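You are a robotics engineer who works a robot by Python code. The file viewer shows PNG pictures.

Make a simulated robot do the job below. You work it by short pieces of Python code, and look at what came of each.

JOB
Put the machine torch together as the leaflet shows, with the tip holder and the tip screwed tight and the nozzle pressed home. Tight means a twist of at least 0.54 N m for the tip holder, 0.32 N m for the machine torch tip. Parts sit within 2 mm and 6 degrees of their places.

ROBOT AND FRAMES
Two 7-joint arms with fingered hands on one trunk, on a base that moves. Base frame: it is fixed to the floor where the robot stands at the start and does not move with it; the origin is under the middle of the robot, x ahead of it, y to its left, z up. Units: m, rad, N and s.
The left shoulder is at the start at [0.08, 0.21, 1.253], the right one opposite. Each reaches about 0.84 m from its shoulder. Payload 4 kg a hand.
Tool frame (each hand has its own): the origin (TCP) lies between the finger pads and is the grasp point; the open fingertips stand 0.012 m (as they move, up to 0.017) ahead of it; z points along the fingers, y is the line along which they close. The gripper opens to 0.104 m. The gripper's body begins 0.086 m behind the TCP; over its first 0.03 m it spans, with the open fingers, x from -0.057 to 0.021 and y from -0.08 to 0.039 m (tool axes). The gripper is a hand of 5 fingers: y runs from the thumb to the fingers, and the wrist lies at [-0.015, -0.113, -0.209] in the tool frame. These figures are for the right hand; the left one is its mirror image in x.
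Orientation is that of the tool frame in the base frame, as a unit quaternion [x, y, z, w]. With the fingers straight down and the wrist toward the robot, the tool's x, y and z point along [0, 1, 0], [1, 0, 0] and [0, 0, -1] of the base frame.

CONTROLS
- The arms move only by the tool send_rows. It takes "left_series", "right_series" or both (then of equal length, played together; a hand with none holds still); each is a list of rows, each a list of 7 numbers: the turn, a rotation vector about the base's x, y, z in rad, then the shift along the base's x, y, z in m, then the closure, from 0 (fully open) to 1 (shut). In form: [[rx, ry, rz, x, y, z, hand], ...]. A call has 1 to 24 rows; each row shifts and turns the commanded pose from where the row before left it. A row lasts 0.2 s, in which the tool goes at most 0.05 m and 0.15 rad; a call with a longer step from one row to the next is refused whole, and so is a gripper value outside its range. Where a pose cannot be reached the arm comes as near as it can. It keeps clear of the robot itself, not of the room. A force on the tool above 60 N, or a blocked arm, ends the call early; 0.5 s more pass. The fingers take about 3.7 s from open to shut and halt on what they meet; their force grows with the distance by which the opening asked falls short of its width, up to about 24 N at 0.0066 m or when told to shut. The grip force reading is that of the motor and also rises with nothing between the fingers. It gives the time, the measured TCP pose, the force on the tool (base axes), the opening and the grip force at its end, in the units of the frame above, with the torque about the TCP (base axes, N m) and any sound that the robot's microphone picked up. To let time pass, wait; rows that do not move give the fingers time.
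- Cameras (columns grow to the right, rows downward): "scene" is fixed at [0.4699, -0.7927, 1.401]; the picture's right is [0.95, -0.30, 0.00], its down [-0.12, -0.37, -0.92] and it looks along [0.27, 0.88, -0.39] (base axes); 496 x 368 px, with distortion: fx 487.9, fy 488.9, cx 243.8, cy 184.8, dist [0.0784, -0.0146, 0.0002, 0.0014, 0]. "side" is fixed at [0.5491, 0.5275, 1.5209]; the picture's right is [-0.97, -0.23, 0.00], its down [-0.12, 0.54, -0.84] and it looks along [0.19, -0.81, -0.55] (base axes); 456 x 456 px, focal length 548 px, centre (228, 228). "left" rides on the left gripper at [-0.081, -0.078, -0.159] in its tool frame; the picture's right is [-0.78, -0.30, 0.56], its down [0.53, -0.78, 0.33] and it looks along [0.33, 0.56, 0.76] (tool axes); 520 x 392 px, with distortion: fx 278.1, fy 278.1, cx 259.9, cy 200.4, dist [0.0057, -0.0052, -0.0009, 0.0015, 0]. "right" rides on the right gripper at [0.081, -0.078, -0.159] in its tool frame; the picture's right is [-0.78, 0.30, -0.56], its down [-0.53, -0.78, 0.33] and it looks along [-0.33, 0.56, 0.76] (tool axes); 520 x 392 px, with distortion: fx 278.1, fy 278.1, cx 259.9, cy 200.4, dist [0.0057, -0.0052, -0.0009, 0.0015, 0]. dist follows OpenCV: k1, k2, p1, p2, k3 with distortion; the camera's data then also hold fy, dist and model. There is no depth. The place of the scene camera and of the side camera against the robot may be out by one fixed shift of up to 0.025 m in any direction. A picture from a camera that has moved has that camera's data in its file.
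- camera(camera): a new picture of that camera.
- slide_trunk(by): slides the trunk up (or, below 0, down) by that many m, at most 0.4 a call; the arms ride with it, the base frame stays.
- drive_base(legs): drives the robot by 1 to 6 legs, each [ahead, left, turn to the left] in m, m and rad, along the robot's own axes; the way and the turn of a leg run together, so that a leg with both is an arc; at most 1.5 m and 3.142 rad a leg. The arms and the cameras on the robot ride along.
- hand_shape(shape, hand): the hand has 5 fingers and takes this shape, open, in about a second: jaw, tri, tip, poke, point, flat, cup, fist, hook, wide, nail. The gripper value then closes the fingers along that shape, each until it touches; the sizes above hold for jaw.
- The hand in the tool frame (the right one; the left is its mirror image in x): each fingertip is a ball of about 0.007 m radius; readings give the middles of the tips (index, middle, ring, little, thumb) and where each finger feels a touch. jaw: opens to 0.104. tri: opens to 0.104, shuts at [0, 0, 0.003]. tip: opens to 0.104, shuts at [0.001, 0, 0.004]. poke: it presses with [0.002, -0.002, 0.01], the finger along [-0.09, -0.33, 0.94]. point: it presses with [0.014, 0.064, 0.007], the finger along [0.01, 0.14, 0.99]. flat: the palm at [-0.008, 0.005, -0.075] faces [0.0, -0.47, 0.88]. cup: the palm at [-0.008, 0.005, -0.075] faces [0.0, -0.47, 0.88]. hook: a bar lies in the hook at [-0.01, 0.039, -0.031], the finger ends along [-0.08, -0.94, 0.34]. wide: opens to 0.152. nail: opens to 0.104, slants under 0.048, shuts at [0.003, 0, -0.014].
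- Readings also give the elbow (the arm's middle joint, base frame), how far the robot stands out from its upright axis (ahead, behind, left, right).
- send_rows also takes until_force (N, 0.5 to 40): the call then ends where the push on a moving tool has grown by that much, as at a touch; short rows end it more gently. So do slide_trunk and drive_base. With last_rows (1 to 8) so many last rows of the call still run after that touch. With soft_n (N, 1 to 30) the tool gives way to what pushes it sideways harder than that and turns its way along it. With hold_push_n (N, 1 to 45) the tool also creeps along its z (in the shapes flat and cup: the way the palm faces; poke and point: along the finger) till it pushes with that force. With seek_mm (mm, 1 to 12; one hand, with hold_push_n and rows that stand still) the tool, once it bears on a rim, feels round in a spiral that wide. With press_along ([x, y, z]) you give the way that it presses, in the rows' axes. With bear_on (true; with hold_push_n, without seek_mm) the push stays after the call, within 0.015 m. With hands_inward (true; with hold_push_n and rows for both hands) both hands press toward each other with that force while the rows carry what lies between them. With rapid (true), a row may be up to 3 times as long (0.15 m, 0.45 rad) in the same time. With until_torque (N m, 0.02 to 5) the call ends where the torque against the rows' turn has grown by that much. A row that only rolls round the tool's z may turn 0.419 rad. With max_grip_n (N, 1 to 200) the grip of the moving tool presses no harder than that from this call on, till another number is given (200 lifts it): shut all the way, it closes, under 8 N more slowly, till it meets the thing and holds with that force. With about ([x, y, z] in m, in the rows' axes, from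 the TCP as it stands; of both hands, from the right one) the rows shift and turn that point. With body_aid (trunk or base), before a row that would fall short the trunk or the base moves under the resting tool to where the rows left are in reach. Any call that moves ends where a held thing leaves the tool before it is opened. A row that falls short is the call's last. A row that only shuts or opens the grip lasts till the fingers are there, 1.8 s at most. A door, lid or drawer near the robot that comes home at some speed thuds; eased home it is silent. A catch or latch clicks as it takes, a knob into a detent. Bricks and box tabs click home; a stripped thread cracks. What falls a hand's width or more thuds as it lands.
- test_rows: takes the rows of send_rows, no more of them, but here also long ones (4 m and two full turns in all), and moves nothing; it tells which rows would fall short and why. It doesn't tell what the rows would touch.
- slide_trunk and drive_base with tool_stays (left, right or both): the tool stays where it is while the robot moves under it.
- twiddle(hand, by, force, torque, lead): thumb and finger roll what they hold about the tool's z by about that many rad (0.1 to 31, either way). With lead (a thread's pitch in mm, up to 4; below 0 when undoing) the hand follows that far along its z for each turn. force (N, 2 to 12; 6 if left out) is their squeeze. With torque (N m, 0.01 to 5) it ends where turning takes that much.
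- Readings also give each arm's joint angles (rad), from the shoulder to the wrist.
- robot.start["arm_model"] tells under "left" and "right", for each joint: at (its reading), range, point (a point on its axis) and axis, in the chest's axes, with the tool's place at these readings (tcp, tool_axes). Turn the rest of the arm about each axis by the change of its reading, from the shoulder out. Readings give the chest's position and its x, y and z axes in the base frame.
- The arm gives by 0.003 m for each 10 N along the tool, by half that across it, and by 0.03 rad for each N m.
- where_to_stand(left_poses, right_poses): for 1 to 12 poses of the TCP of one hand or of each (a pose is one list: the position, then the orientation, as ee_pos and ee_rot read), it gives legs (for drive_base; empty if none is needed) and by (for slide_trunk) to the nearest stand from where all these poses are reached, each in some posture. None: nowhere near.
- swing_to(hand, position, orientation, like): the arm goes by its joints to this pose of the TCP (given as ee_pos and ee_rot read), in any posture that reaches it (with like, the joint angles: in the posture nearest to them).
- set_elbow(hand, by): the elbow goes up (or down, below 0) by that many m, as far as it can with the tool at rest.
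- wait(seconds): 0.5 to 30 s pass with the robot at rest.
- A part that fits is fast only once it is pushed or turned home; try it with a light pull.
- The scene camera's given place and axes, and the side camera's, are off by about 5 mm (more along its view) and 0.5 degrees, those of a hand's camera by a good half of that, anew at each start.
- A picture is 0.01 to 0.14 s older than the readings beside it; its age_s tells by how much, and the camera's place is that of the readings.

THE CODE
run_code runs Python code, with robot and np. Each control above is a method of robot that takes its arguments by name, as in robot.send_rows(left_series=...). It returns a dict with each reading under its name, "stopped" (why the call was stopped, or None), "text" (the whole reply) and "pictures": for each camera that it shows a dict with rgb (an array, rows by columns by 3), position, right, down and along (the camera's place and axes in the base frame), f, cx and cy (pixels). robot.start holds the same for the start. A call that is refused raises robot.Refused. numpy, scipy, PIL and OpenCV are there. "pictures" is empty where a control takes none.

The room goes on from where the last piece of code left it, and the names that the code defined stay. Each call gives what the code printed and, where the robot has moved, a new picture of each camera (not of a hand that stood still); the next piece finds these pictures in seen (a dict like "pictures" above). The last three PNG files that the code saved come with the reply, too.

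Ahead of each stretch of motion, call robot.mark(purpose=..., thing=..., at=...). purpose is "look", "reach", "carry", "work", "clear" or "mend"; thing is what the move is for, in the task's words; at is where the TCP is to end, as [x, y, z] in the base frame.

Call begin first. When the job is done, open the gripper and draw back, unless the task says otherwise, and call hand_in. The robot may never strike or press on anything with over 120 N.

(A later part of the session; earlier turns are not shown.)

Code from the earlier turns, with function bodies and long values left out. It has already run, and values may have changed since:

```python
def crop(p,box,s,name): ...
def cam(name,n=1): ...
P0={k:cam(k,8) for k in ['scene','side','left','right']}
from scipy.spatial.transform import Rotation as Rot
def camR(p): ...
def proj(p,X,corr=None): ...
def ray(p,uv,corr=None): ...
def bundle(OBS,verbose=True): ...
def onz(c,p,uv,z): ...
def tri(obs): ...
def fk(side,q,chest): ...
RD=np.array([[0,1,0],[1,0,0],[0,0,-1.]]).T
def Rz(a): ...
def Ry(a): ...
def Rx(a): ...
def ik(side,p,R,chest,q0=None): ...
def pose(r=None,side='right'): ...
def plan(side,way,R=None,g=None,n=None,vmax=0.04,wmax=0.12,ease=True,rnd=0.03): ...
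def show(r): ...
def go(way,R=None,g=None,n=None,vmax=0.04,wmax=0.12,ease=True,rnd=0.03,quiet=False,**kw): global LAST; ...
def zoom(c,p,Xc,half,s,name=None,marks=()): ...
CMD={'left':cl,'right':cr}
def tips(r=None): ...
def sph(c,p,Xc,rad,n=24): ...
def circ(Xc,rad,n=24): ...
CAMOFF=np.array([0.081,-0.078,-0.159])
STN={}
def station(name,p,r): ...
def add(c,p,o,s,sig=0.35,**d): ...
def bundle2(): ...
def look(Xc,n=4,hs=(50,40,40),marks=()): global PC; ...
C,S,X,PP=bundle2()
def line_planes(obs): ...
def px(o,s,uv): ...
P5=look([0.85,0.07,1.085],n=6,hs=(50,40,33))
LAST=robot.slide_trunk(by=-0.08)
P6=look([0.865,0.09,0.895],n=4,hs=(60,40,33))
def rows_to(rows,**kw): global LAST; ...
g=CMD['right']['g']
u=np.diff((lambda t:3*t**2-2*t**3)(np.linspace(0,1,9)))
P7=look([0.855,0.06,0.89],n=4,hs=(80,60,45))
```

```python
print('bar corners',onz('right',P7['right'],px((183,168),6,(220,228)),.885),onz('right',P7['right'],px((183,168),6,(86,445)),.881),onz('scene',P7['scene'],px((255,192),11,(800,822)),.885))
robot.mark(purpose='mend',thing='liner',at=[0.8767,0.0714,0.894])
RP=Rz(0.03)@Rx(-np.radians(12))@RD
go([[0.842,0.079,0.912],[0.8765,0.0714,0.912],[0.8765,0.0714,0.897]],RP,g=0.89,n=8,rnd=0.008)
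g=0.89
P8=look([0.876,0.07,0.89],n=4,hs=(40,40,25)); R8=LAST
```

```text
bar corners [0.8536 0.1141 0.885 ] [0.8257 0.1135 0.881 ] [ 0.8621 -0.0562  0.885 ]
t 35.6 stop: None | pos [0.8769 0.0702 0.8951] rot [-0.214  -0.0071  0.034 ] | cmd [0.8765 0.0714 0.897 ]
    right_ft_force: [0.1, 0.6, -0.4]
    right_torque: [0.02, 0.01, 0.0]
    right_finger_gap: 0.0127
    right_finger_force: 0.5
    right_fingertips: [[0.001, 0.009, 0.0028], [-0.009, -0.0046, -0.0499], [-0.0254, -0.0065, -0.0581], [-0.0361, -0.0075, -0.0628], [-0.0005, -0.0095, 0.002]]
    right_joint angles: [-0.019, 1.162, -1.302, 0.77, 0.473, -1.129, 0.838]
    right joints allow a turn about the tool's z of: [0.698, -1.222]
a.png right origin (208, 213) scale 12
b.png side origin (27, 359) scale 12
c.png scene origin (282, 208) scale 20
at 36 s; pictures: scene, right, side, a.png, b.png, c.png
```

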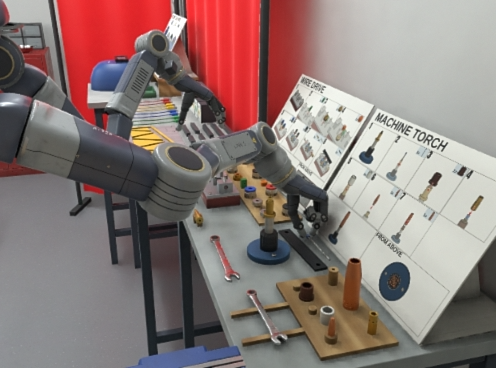

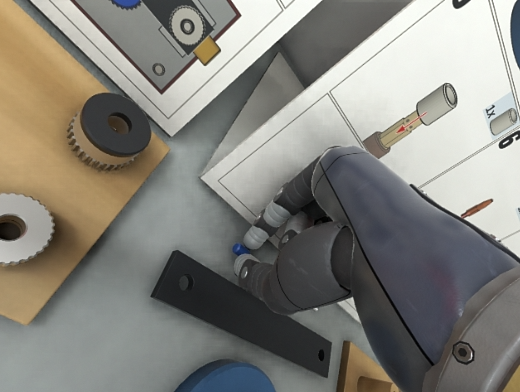

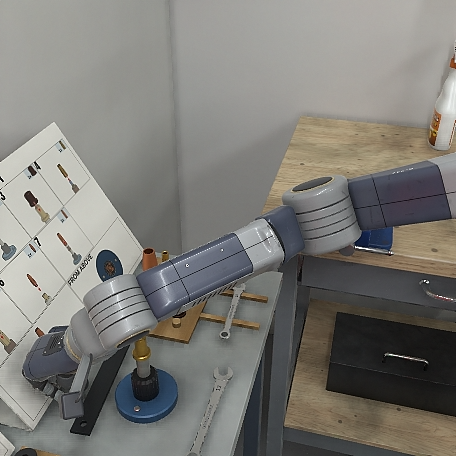

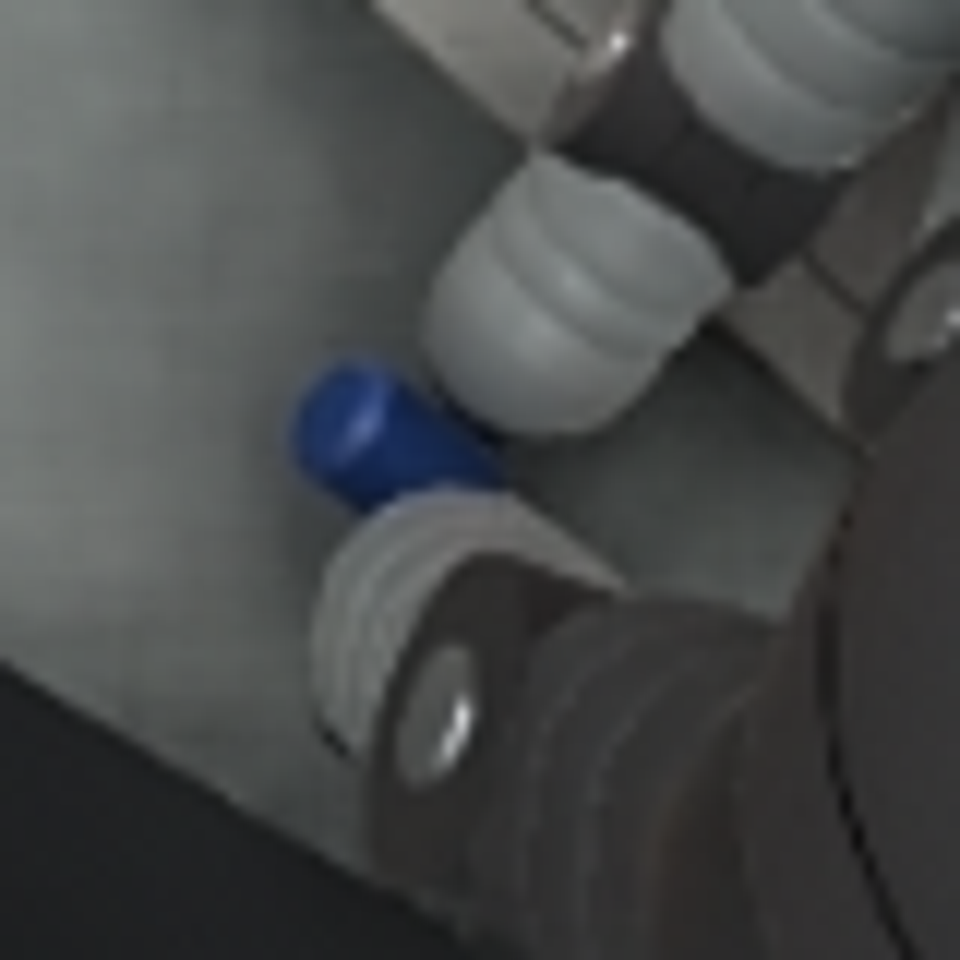

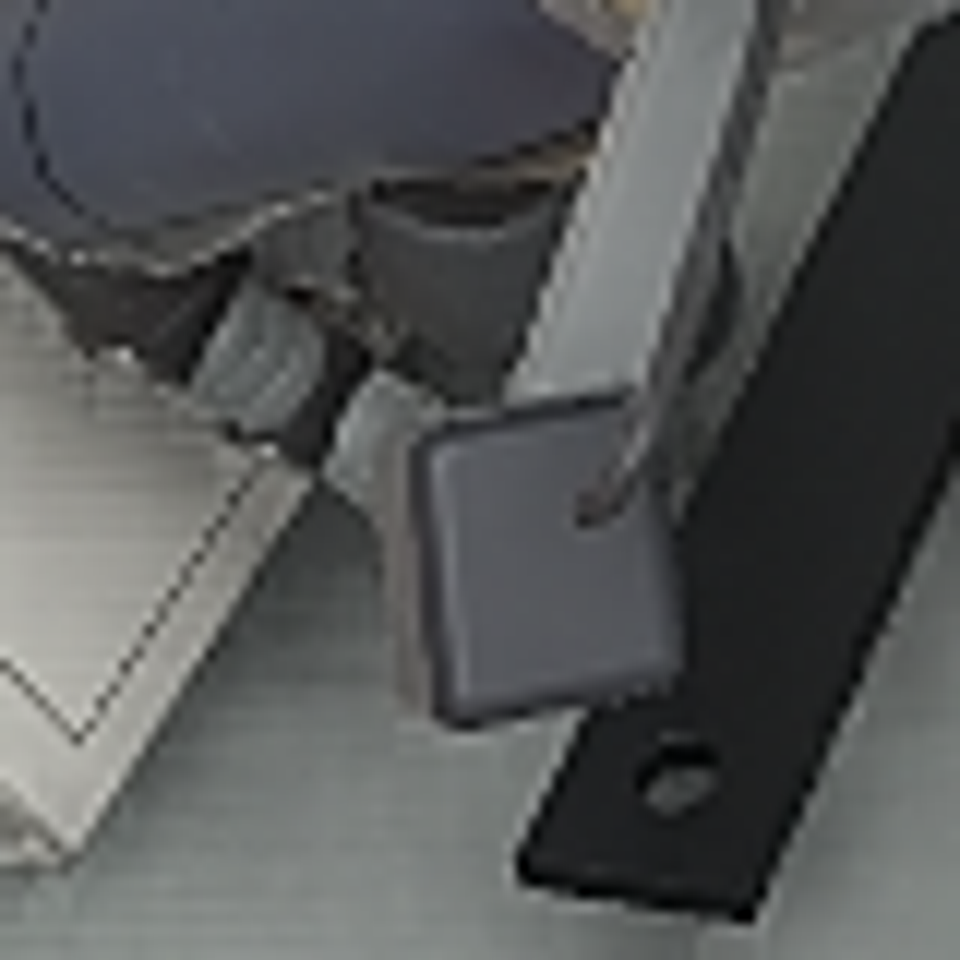

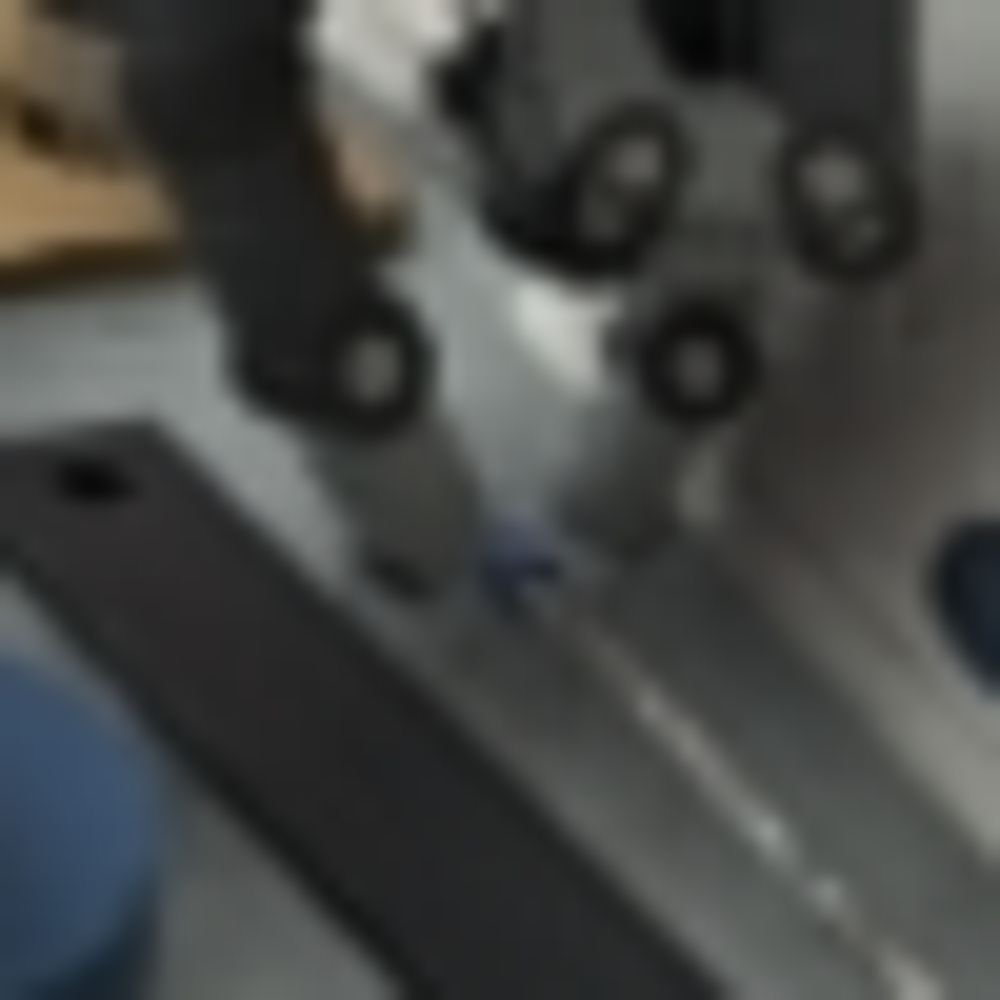

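```python
TC=dict(P0['right']); TC['position']=CAMOFF.copy()
ax=np.mean([STN[s]['R'].T@camR(STN[s]['p']).T for s in STN],0)
TC['right'],TC['down'],TC['along']=ax.T
def toolray(uv): return ray(TC,uv,C['right'])
def handpic(p,tcp,R):
    q=dict(p); q['position']=tcp+R@CAMOFF
    for a in('right','down','along'): q[a]=R@TC[a]
    return q
o,d=toolray(px((208,213),12,(340,420)))
for z in(0.008,0.01,0.012): print(o+d*(z-o[2])/d[2])
r=rows_to([[0,0,0,0,0,-0.001,g]]*6,until_force=2)
r=rows_to([[0,0,0,0,0,0,0.95]],max_grip_n=4)
P9=look([0.876,0.07,0.89],n=4,hs=(40,40,25)); R9=LAST
```

```text
[0.0088 0.0001 0.008 ]
[0.0079 0.001  0.01  ]
[0.0071 0.002  0.012 ]
t 37.1 stop: stopped in row 5 (right hand): the force on the tool changed by as much as was asked; the commanded pose now lies on the row's line, as far along as the tool got | pos [0.8766 0.0706 0.893 ] rot [-0.214  -0.0071  0.034 ] | cmd [0.8766 0.0706 0.893 ]
    right_ft_force: [-0.1, -0.6, 0.4]
    right_torque: [-0.02, 0.03, -0.01]
    right_finger_gap: 0.0115
    right_finger_force: 0.1
    right_fingertips: [[0.0005, 0.0128, 0.004], [-0.0093, -0.0037, -0.0468], [-0.0251, -0.007, -0.0555], [-0.0377, -0.0085, -0.0623], [-0.0006, -0.0141, 0.0032]]
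    right_joint angles: [-0.023, 1.161, -1.3, 0.768, 0.469, -1.127, 0.841]
    right joints allow a turn about the tool's z of: [0.698, -1.222]
    stopped in row 5 (right hand): the force on the tool changed by as much as was asked; the commanded pose now lies on the row's line, as far along as the tool got
t 38.2 stop: None | pos [0.8767 0.0704 0.8923] rot [-0.214  -0.0071  0.034 ] | cmd [0.8766 0.0706 0.893 ]
    right_ft_force: [-0.5, 0.2, 1.9]
    right_mean force: [-0.23, 0.02, 0.84]
    right_torque: [-0.03, -0.02, 0.0]
    right_finger_gap: 0.0064
    right_finger_force: 3.6
    right_fingertips: [[0.0011, 0.006, 0.0025], [-0.0091, -0.0039, -0.054], [-0.0248, -0.0074, -0.061], [-0.0361, -0.0077, -0.0666], [0.0003, -0.0077, 0.0019]]
    right_touch: [[0.002, 0.002, 0.0069], -, -, -, [0.0014, -0.0032, 0.0064]]
    right_joint angles: [-0.023, 1.161, -1.3, 0.768, 0.471, -1.127, 0.84]
    right joints allow a turn about the tool's z of: [0.698, -1.222]
a.png right origin (208, 212) scale 12
b.png side origin (27, 359) scale 12
c.png scene origin (282, 208) scale 20
at 38 s; pictures: scene, right, side, a.png, b.png, c.png
```

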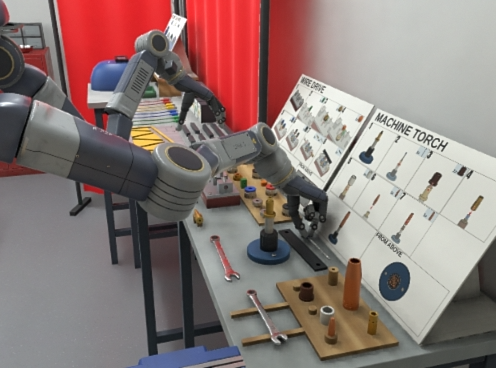

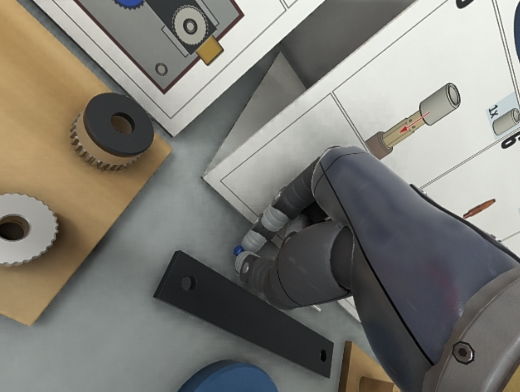

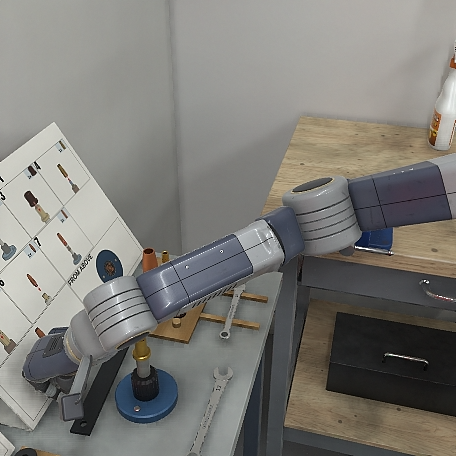

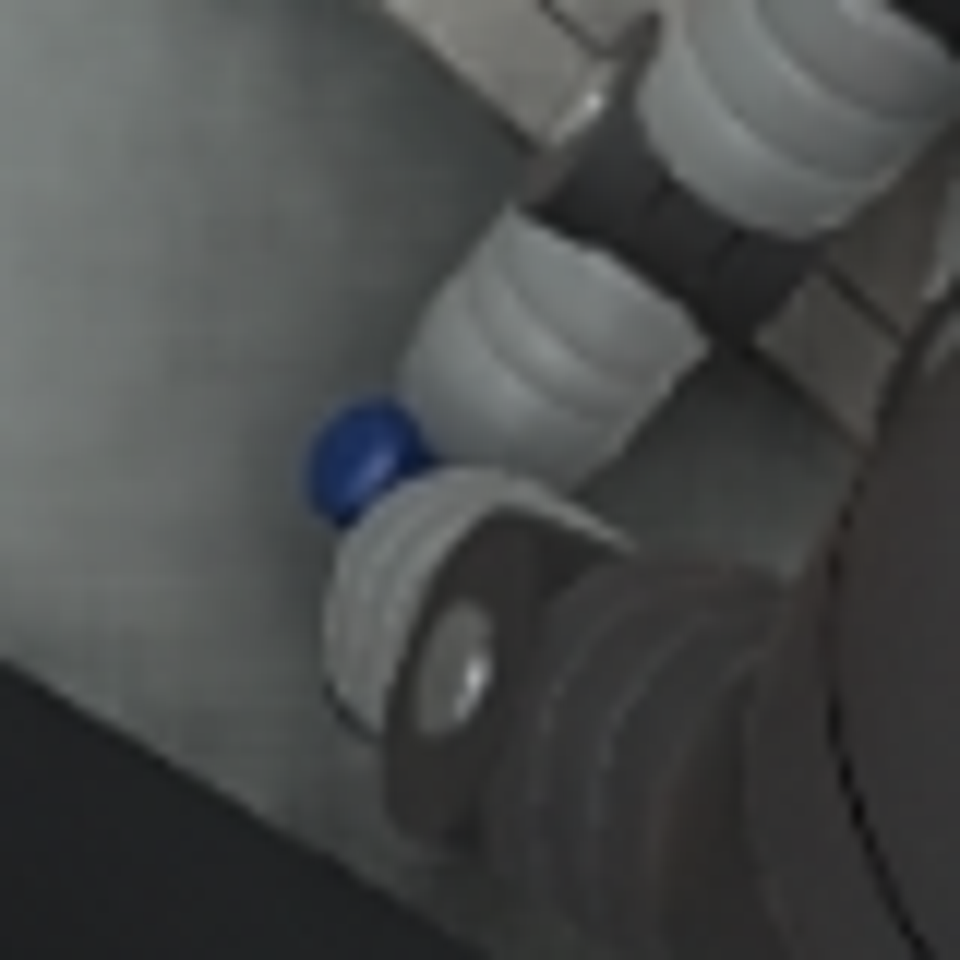

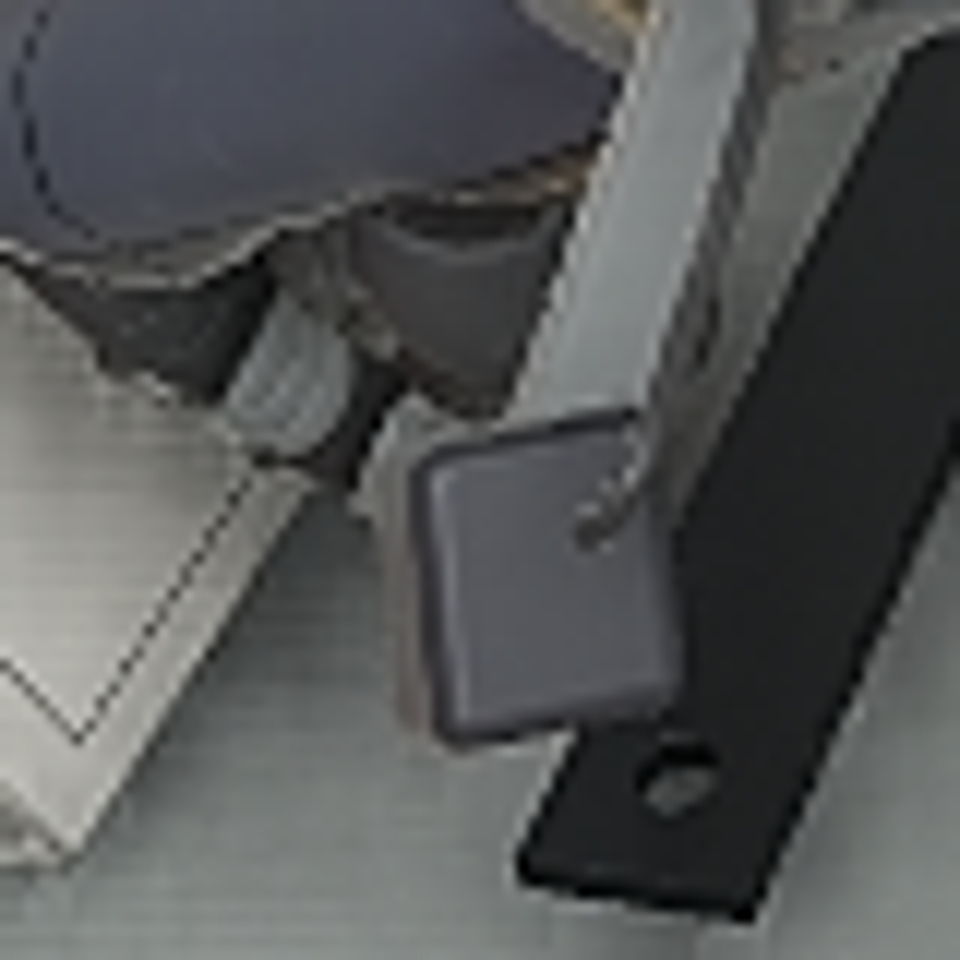

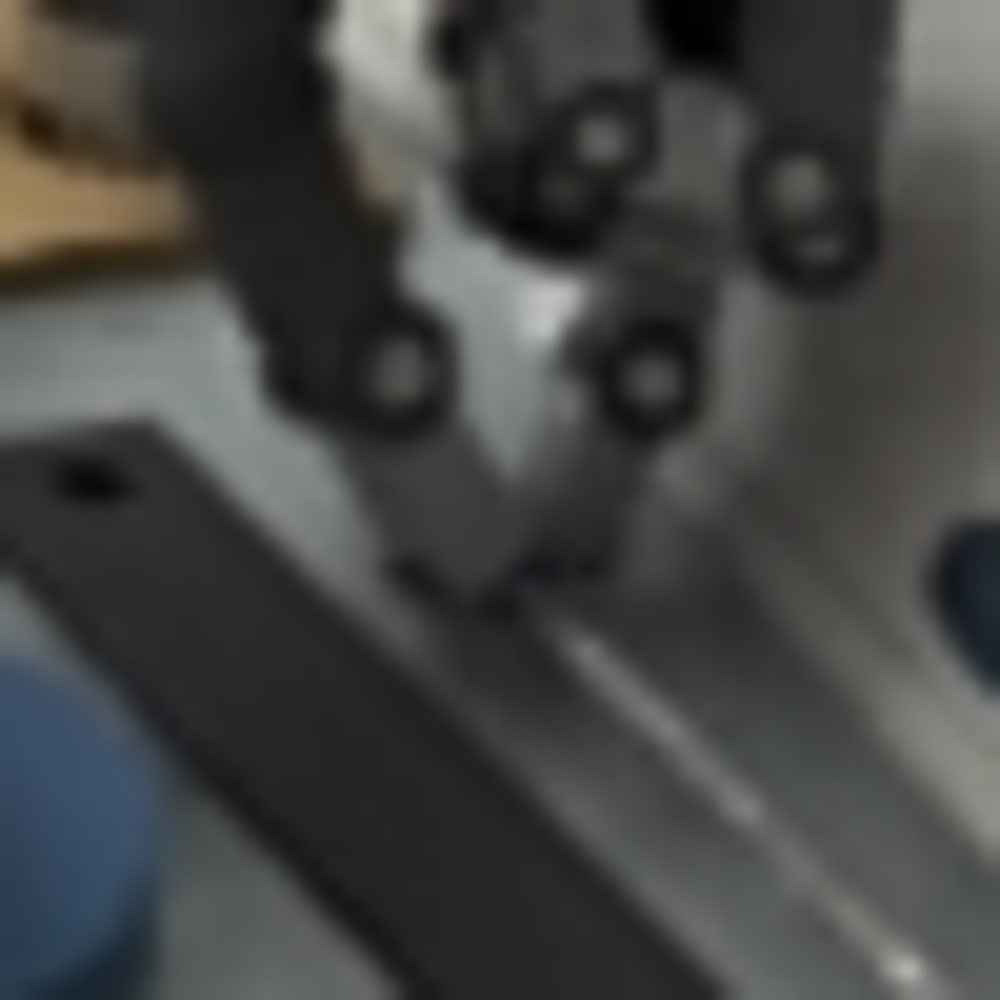

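```python
robot.mark(purpose='mend',thing='liner',at=[0.859,0.131,0.893])
z=CMD['right']['p'][2]-0.0003
RP=Rz(0.09)@Rx(-np.radians(12))@RD
go([[0.875,0.131,z],[0.859,0.1312,z]],RP,n=14,rnd=0.008)
P10=look([0.86,0.11,0.89],n=4,hs=(70,50,40)); R10=LAST
```

```text
t 41.3 stop: None | pos [0.8603 0.1314 0.893 ] rot [-0.2126 -0.0057  0.0865] | cmd [0.859  0.1312 0.8927]
    right_ft_force: [0.3, 0.6, 1.5]
    right_torque: [0.0, 0.0, 0.04]
    right_finger_gap: 0.0054
    right_finger_force: 0.1
    right_fingertips: [[0.0012, 0.0082, 0.0032], [-0.0091, -0.0037, -0.0478], [-0.0246, -0.0074, -0.0569], [-0.0358, -0.0075, -0.063], [-0.0006, -0.01, 0.0025]]
    right_touch: [[0.0011, 0.0059, 0.0099], -, -, -, [0.0011, -0.0046, 0.0068]]
    right_joint angles: [-0.164, 1.168, -1.272, 0.703, 0.459, -1.136, 0.864]
    right joints allow a turn about the tool's z of: [0.524, -1.222]
a.png right origin (198, 199) scale 7
b.png side origin (14, 374) scale 10
c.png scene origin (253, 186) scale 12
at 41 s; pictures: scene, right, side, a.png, b.png, c.png
```

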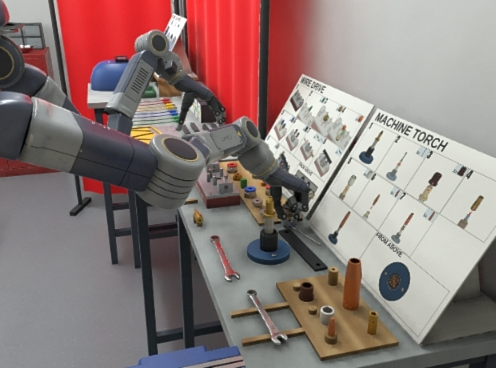

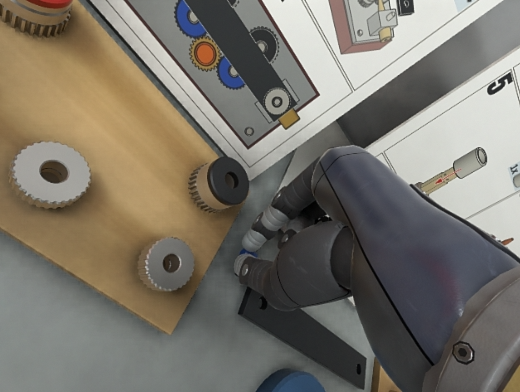

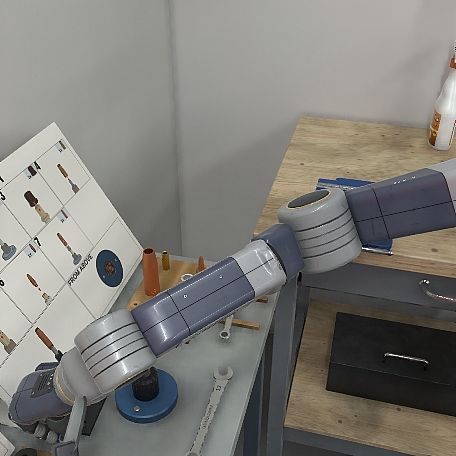

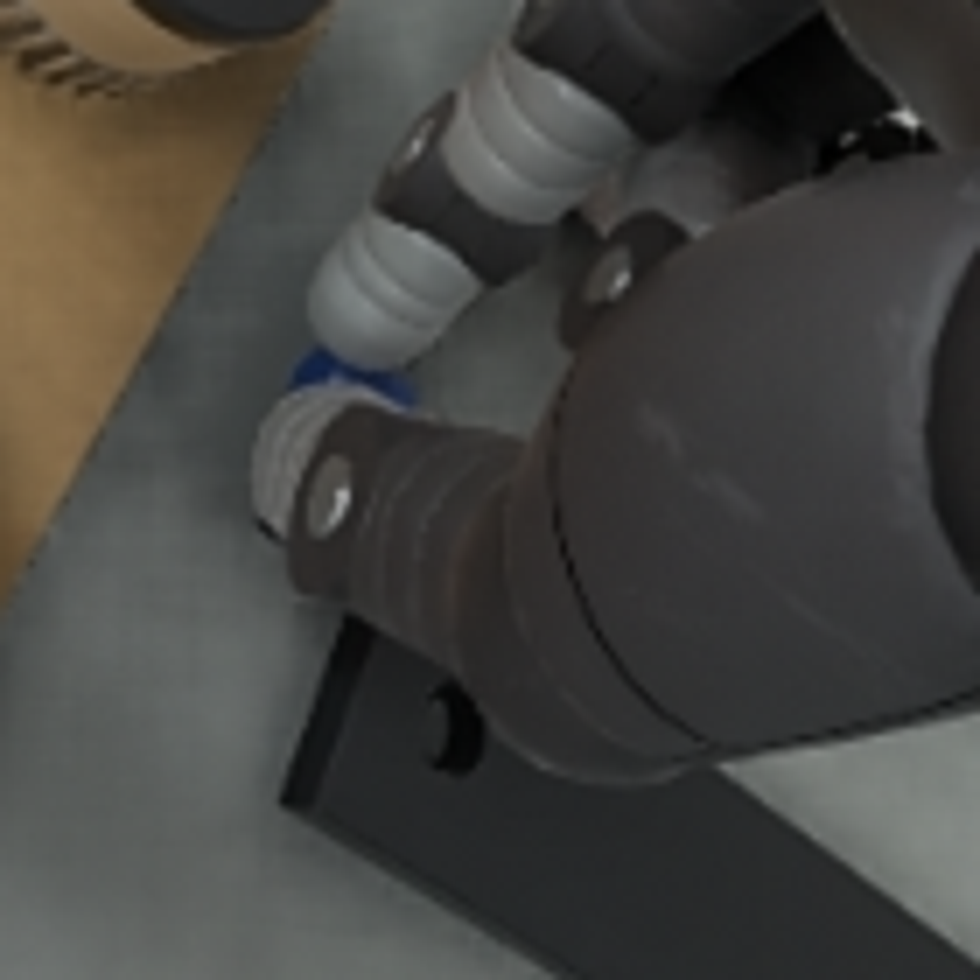

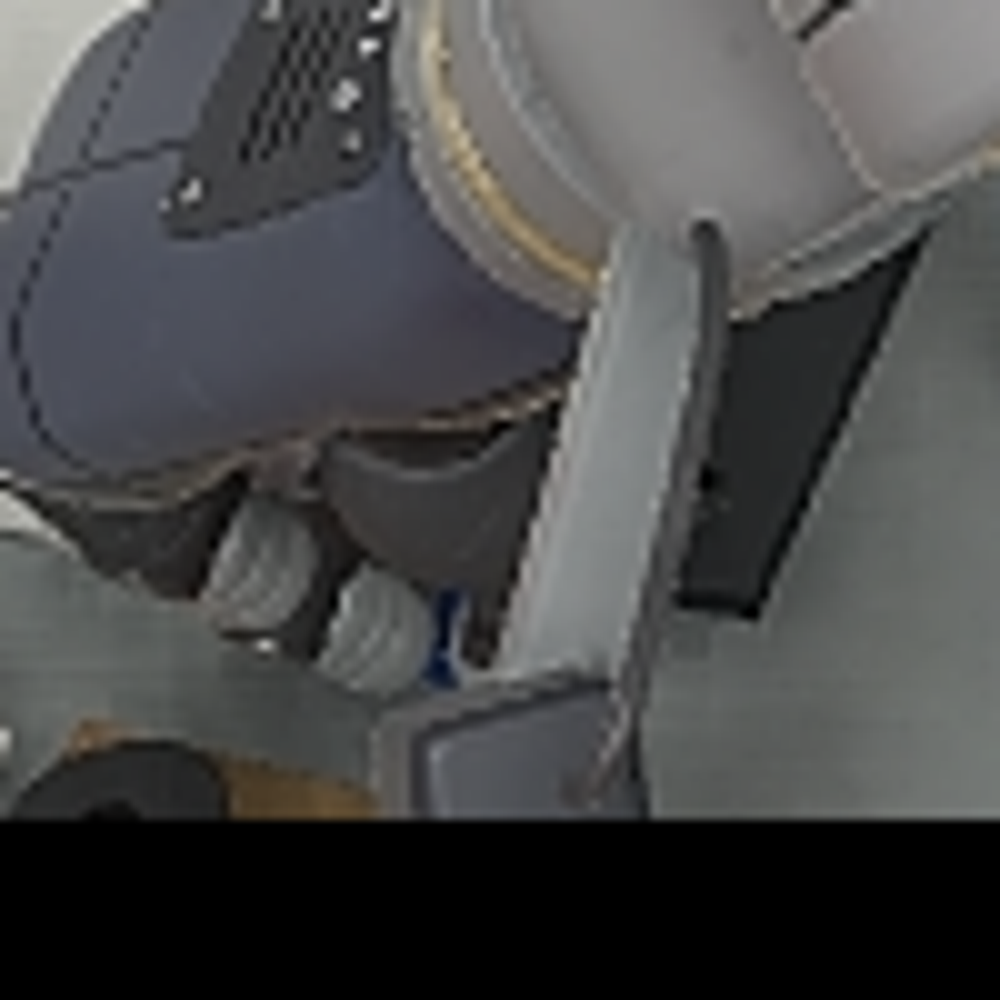

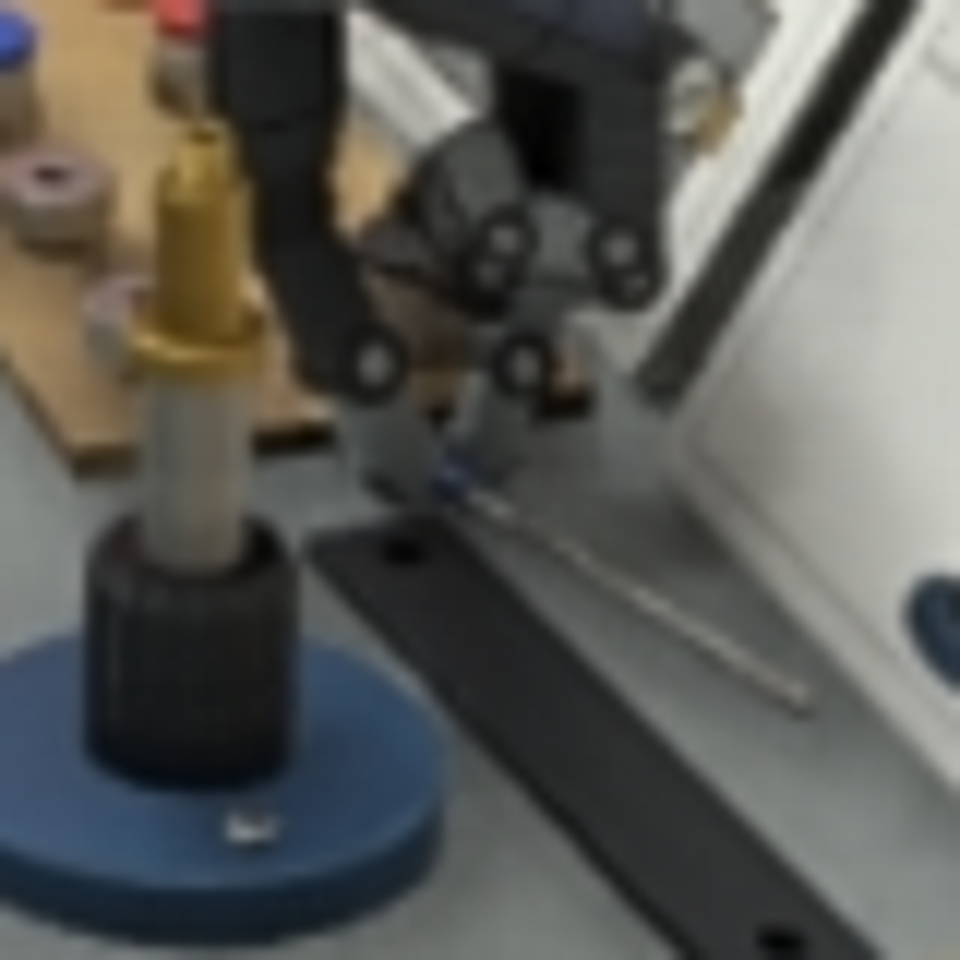

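```python
robot.mark(purpose='mend',thing='liner',at=[0.858,0.128,0.95])
RP=Rz(0.2)@RD
go([[0.859,0.1312,0.91],[0.856,0.128,0.955]],RP,g=0.75,n=6,rnd=0.01,quiet=True)
LAST=robot.hand_shape(shape='nail',hand='right'); CMD['right']['g']=0; show(LAST)
P11=look([0.865,0.09,0.885],n=6,hs=(70,55,35)); R11=LAST
```

```text
t 43.7 stop: None | pos [0.8573 0.1275 0.9556] rot [0.0014 0.0014 0.1982] | cmd [0.856 0.128 0.955]
    right_ft_force: [0.0, -0.5, 0.4]
    right_torque: [-0.02, 0.01, -0.03]
    right_finger_gap: 0.0943
    right_finger_force: 0.1
    right_fingertips: [[0.0004, 0.0536, 0.0045], [-0.0089, -0.0038, -0.047], [-0.0247, -0.0072, -0.0553], [-0.0359, -0.0087, -0.0622], [0.0002, -0.0585, 0.0015]]
    right_joint angles: [0.045, 1.187, -1.185, 0.97, 0.634, -1.131, 0.709]
a.png right origin (172, 215) scale 7
b.png side origin (13, 359) scale 9
c.png scene origin (264, 197) scale 14
at 44 s; pictures: scene, right, side, a.png, b.png, c.png
```

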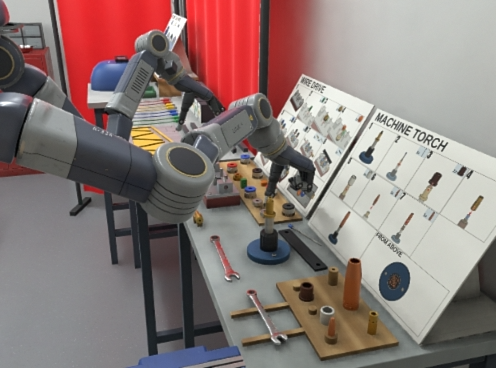

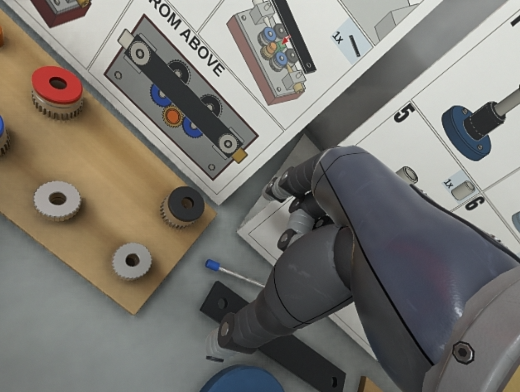

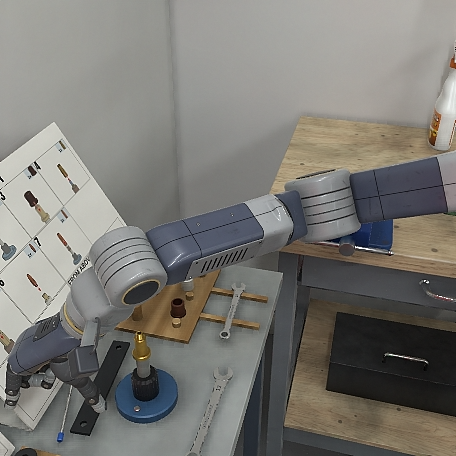

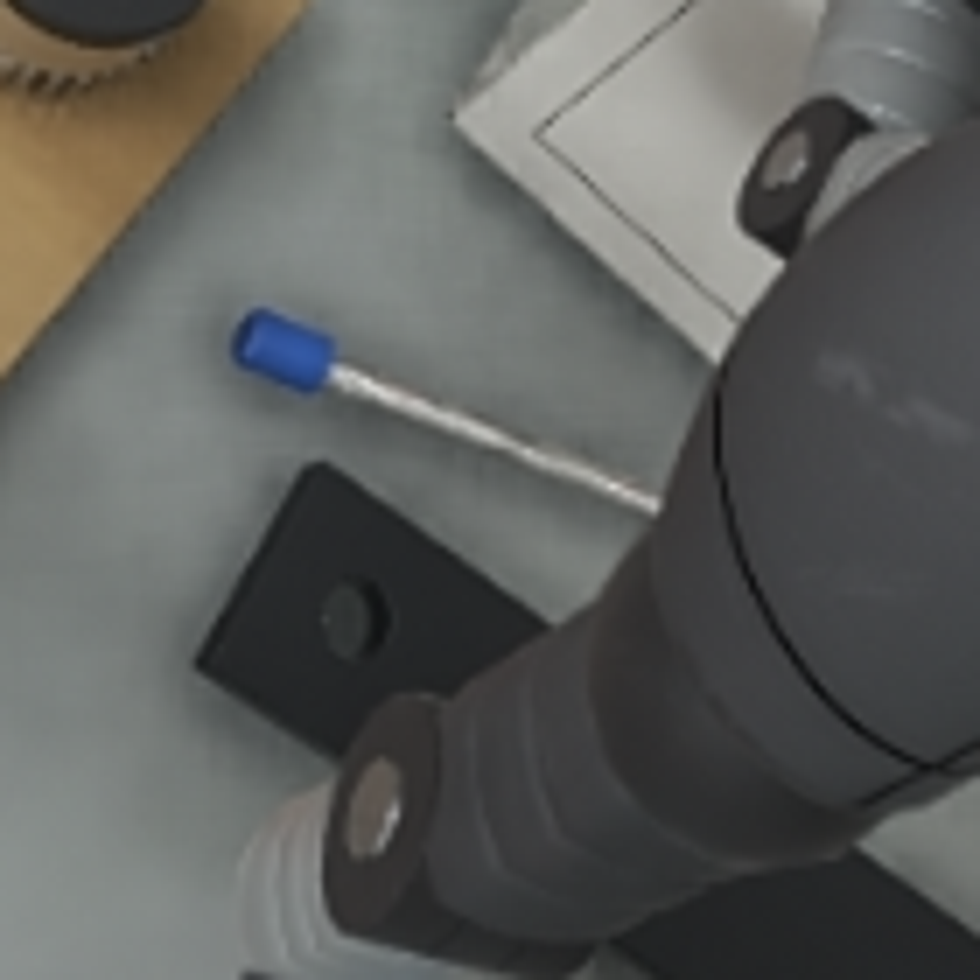

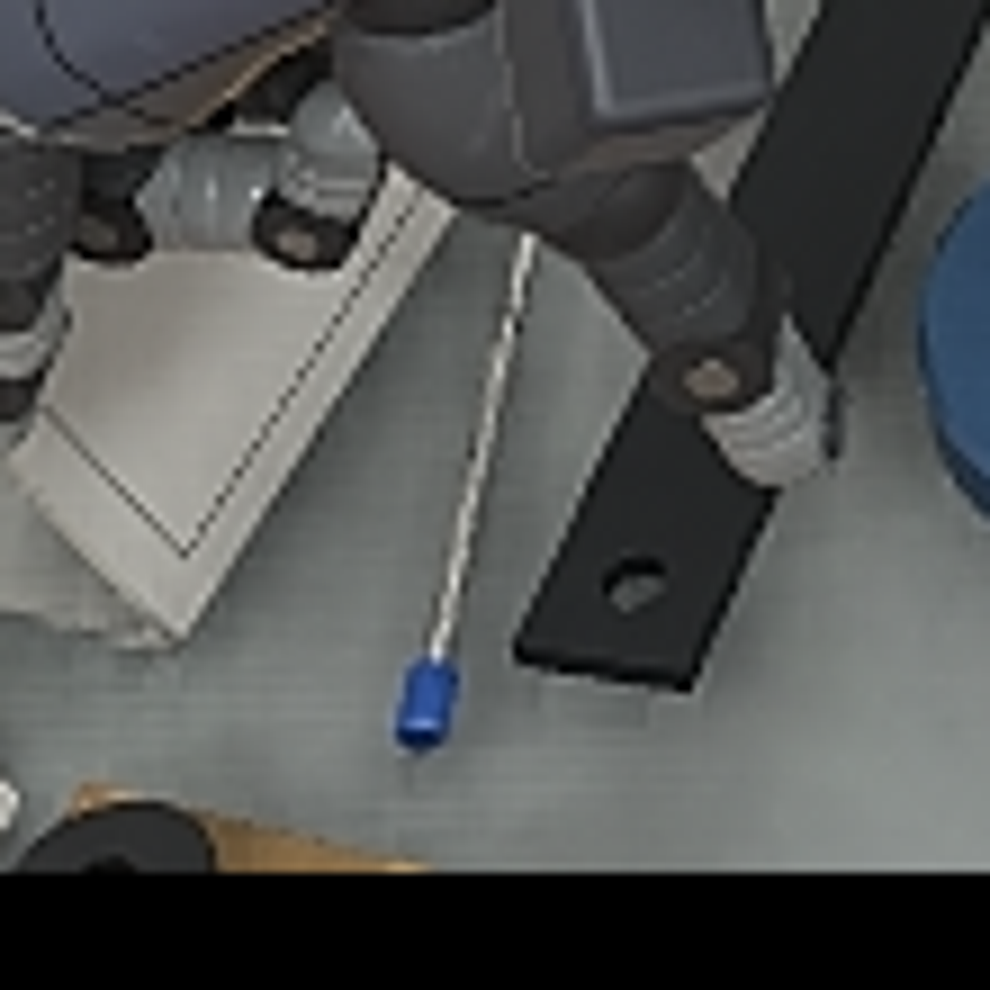

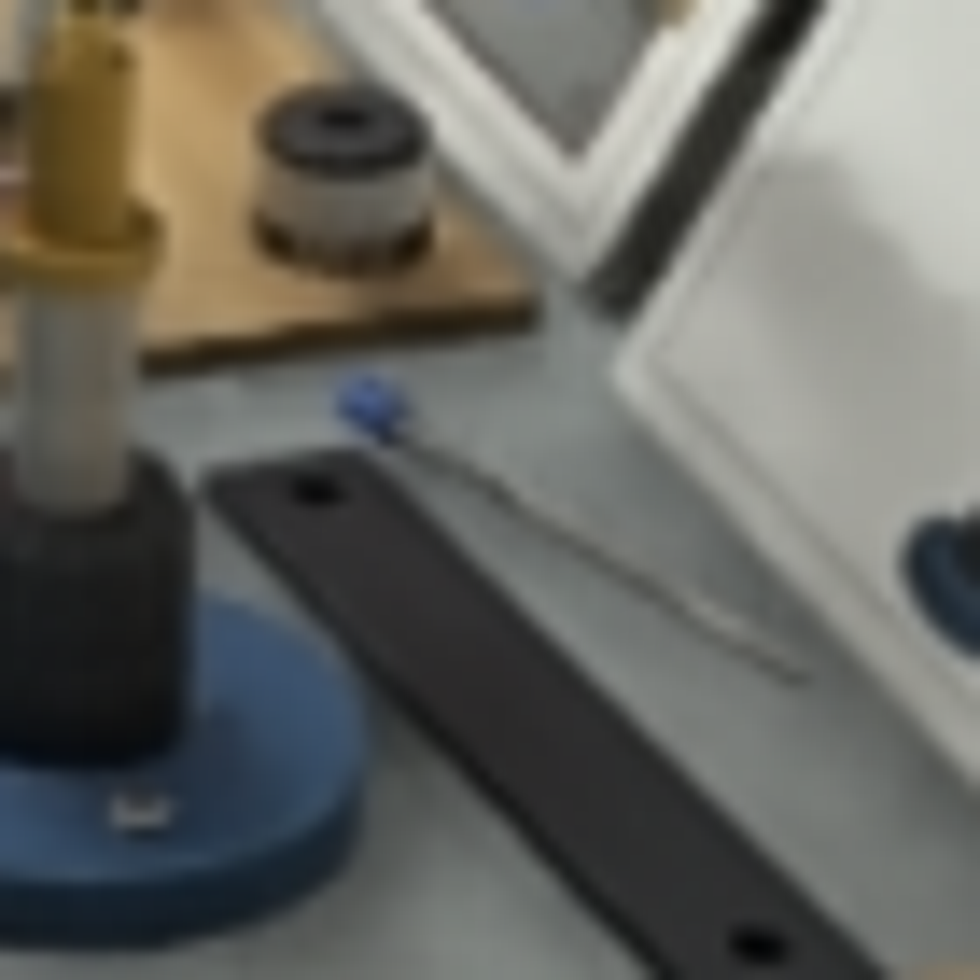

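```python
H=handpic(P11['right'],np.array([0.8567,0.128,0.9552]),RP)
print(P11['right']['position']-RP@CAMOFF)
capx,e=tri([('right',H,px((172,215),7,(283,351))),('side',P11['side'],px((13,359),9,(427,704))),('scene',P11['scene'],px((264,197),14,(371,405)))]); print('cap',capx,e)
print('side/scene only',onz('side',P11['side'],px((13,359),9,(427,704)),.8843))
e1=onz('side',P11['side'],px((13,359),9,(529,237)),.8828); e2=onz('right',H,px((172,215),7,(660,507)),.8833); e3=onz('scene',P11['scene'],px((264,197),14,(805,675)),.8826)
for v in(e1,e2,e3): print(v,np.arctan2((v-capx)[0],-(v-capx)[1]))
print('bar',onz('right',H,px((172,215),7,(194,663)),.8805),onz('right',H,px((172,215),7,(322,458)),.8845))
print('board',onz('right',H,(135,314),.8805),onz('right',H,(216,211),.8865))
print('leaflets',onz('right',H,px((172,215),7,(453,121)),.8812),onz('right',H,(218,204),.8812))
H5=handpic(P5['right'],np.array([0.85,0.07,1.06]),RD)
for nm,a,b in(('idx DIP',(515,65),(190,662)),('thumb DIP',None,(930,750)),('idx tip',(485,338),(408,678)),('th tip',(358,808),(728,700))):
    ua=px((223,194),11,a) if a else (239,299)
    x,e=tri([('right',H5,ua),('side',P5['side'],px((22,256),14,b))]); print(nm,RD.T@(x-[0.85,0.07,1.06]),e)
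```

```text
[0.8584 0.1267 0.9559]
cap [0.8596 0.1261 0.884 ] [0.0008, 0.0006, 0.0002]
side/scene only [0.8589 0.126  0.8843]
[0.8857 0.0406 0.8828] 0.29656242251179904
[0.8788 0.0684 0.8833] 0.32048453922273684
[0.8894 0.0273 0.8826] 0.2930427008690696
bar [0.8253 0.1128 0.8805] [0.8528 0.1144 0.8845]
board [0.7951 0.1526 0.8805] [0.9025 0.1537 0.8865]
leaflets [0.9036 0.1241 0.8812] [0.9131 0.1556 0.8812]
idx DIP [ 0.0078  0.0338 -0.0143] [0.0005, 0.0005]
thumb DIP [ 0.0067 -0.0371 -0.0177] [0.0003, 0.0003]
idx tip [ 0.0015  0.0174 -0.0104] [0.0008, 0.0008]
th tip [ 0.0014 -0.0147 -0.014 ] [0.0, 0.0]
at 44 s; pictures: none, as the robot has not moved
```

```python
CMD['right']['p']=np.array([0.8567,0.128,0.9552])
RP=Rz(0.1)@RD
robot.mark(purpose='mend',thing='liner',at=[0.8587,0.1242,0.876])
go([0.8575,0.126,0.935],RP,g=0.83,n=14,quiet=True)
print(LAST['right_finger_gap'])
go([0.8587,0.1242,0.882],n=5)
g=0.83
P12=look([0.859,0.126,0.89],n=4,hs=(60,45,30)); R12=LAST
```

```text
0.0205
t 48.7 stop: None | pos [0.8583 0.1243 0.8815] rot [0.0014 0.0042 0.0976] | cmd [0.8587 0.1242 0.882 ]
    right_ft_force: [0.9, 0.1, -0.6]
    right_torque: [-0.01, 0.02, 0.01]
    right_finger_gap: 0.0181
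    right_finger_force: 0.1
    right_fingertips: [[0.003, 0.0168, -0.0147], [-0.0088, -0.0045, -0.0476], [-0.0248, -0.0066, -0.0549], [-0.0362, -0.008, -0.06], [0.0023, -0.017, -0.015]]
    right_joint angles: [-0.01, 1.091, -1.227, 0.834, 0.527, -1.007, 0.845]
    right joints allow a turn about the tool's z of: [0.873, -1.222]
a.png right origin (197, 186) scale 8
b.png side origin (14, 389) scale 11
c.png scene origin (260, 193) scale 16
at 49 s; pictures: scene, right, side, a.png, b.png, c.png
```

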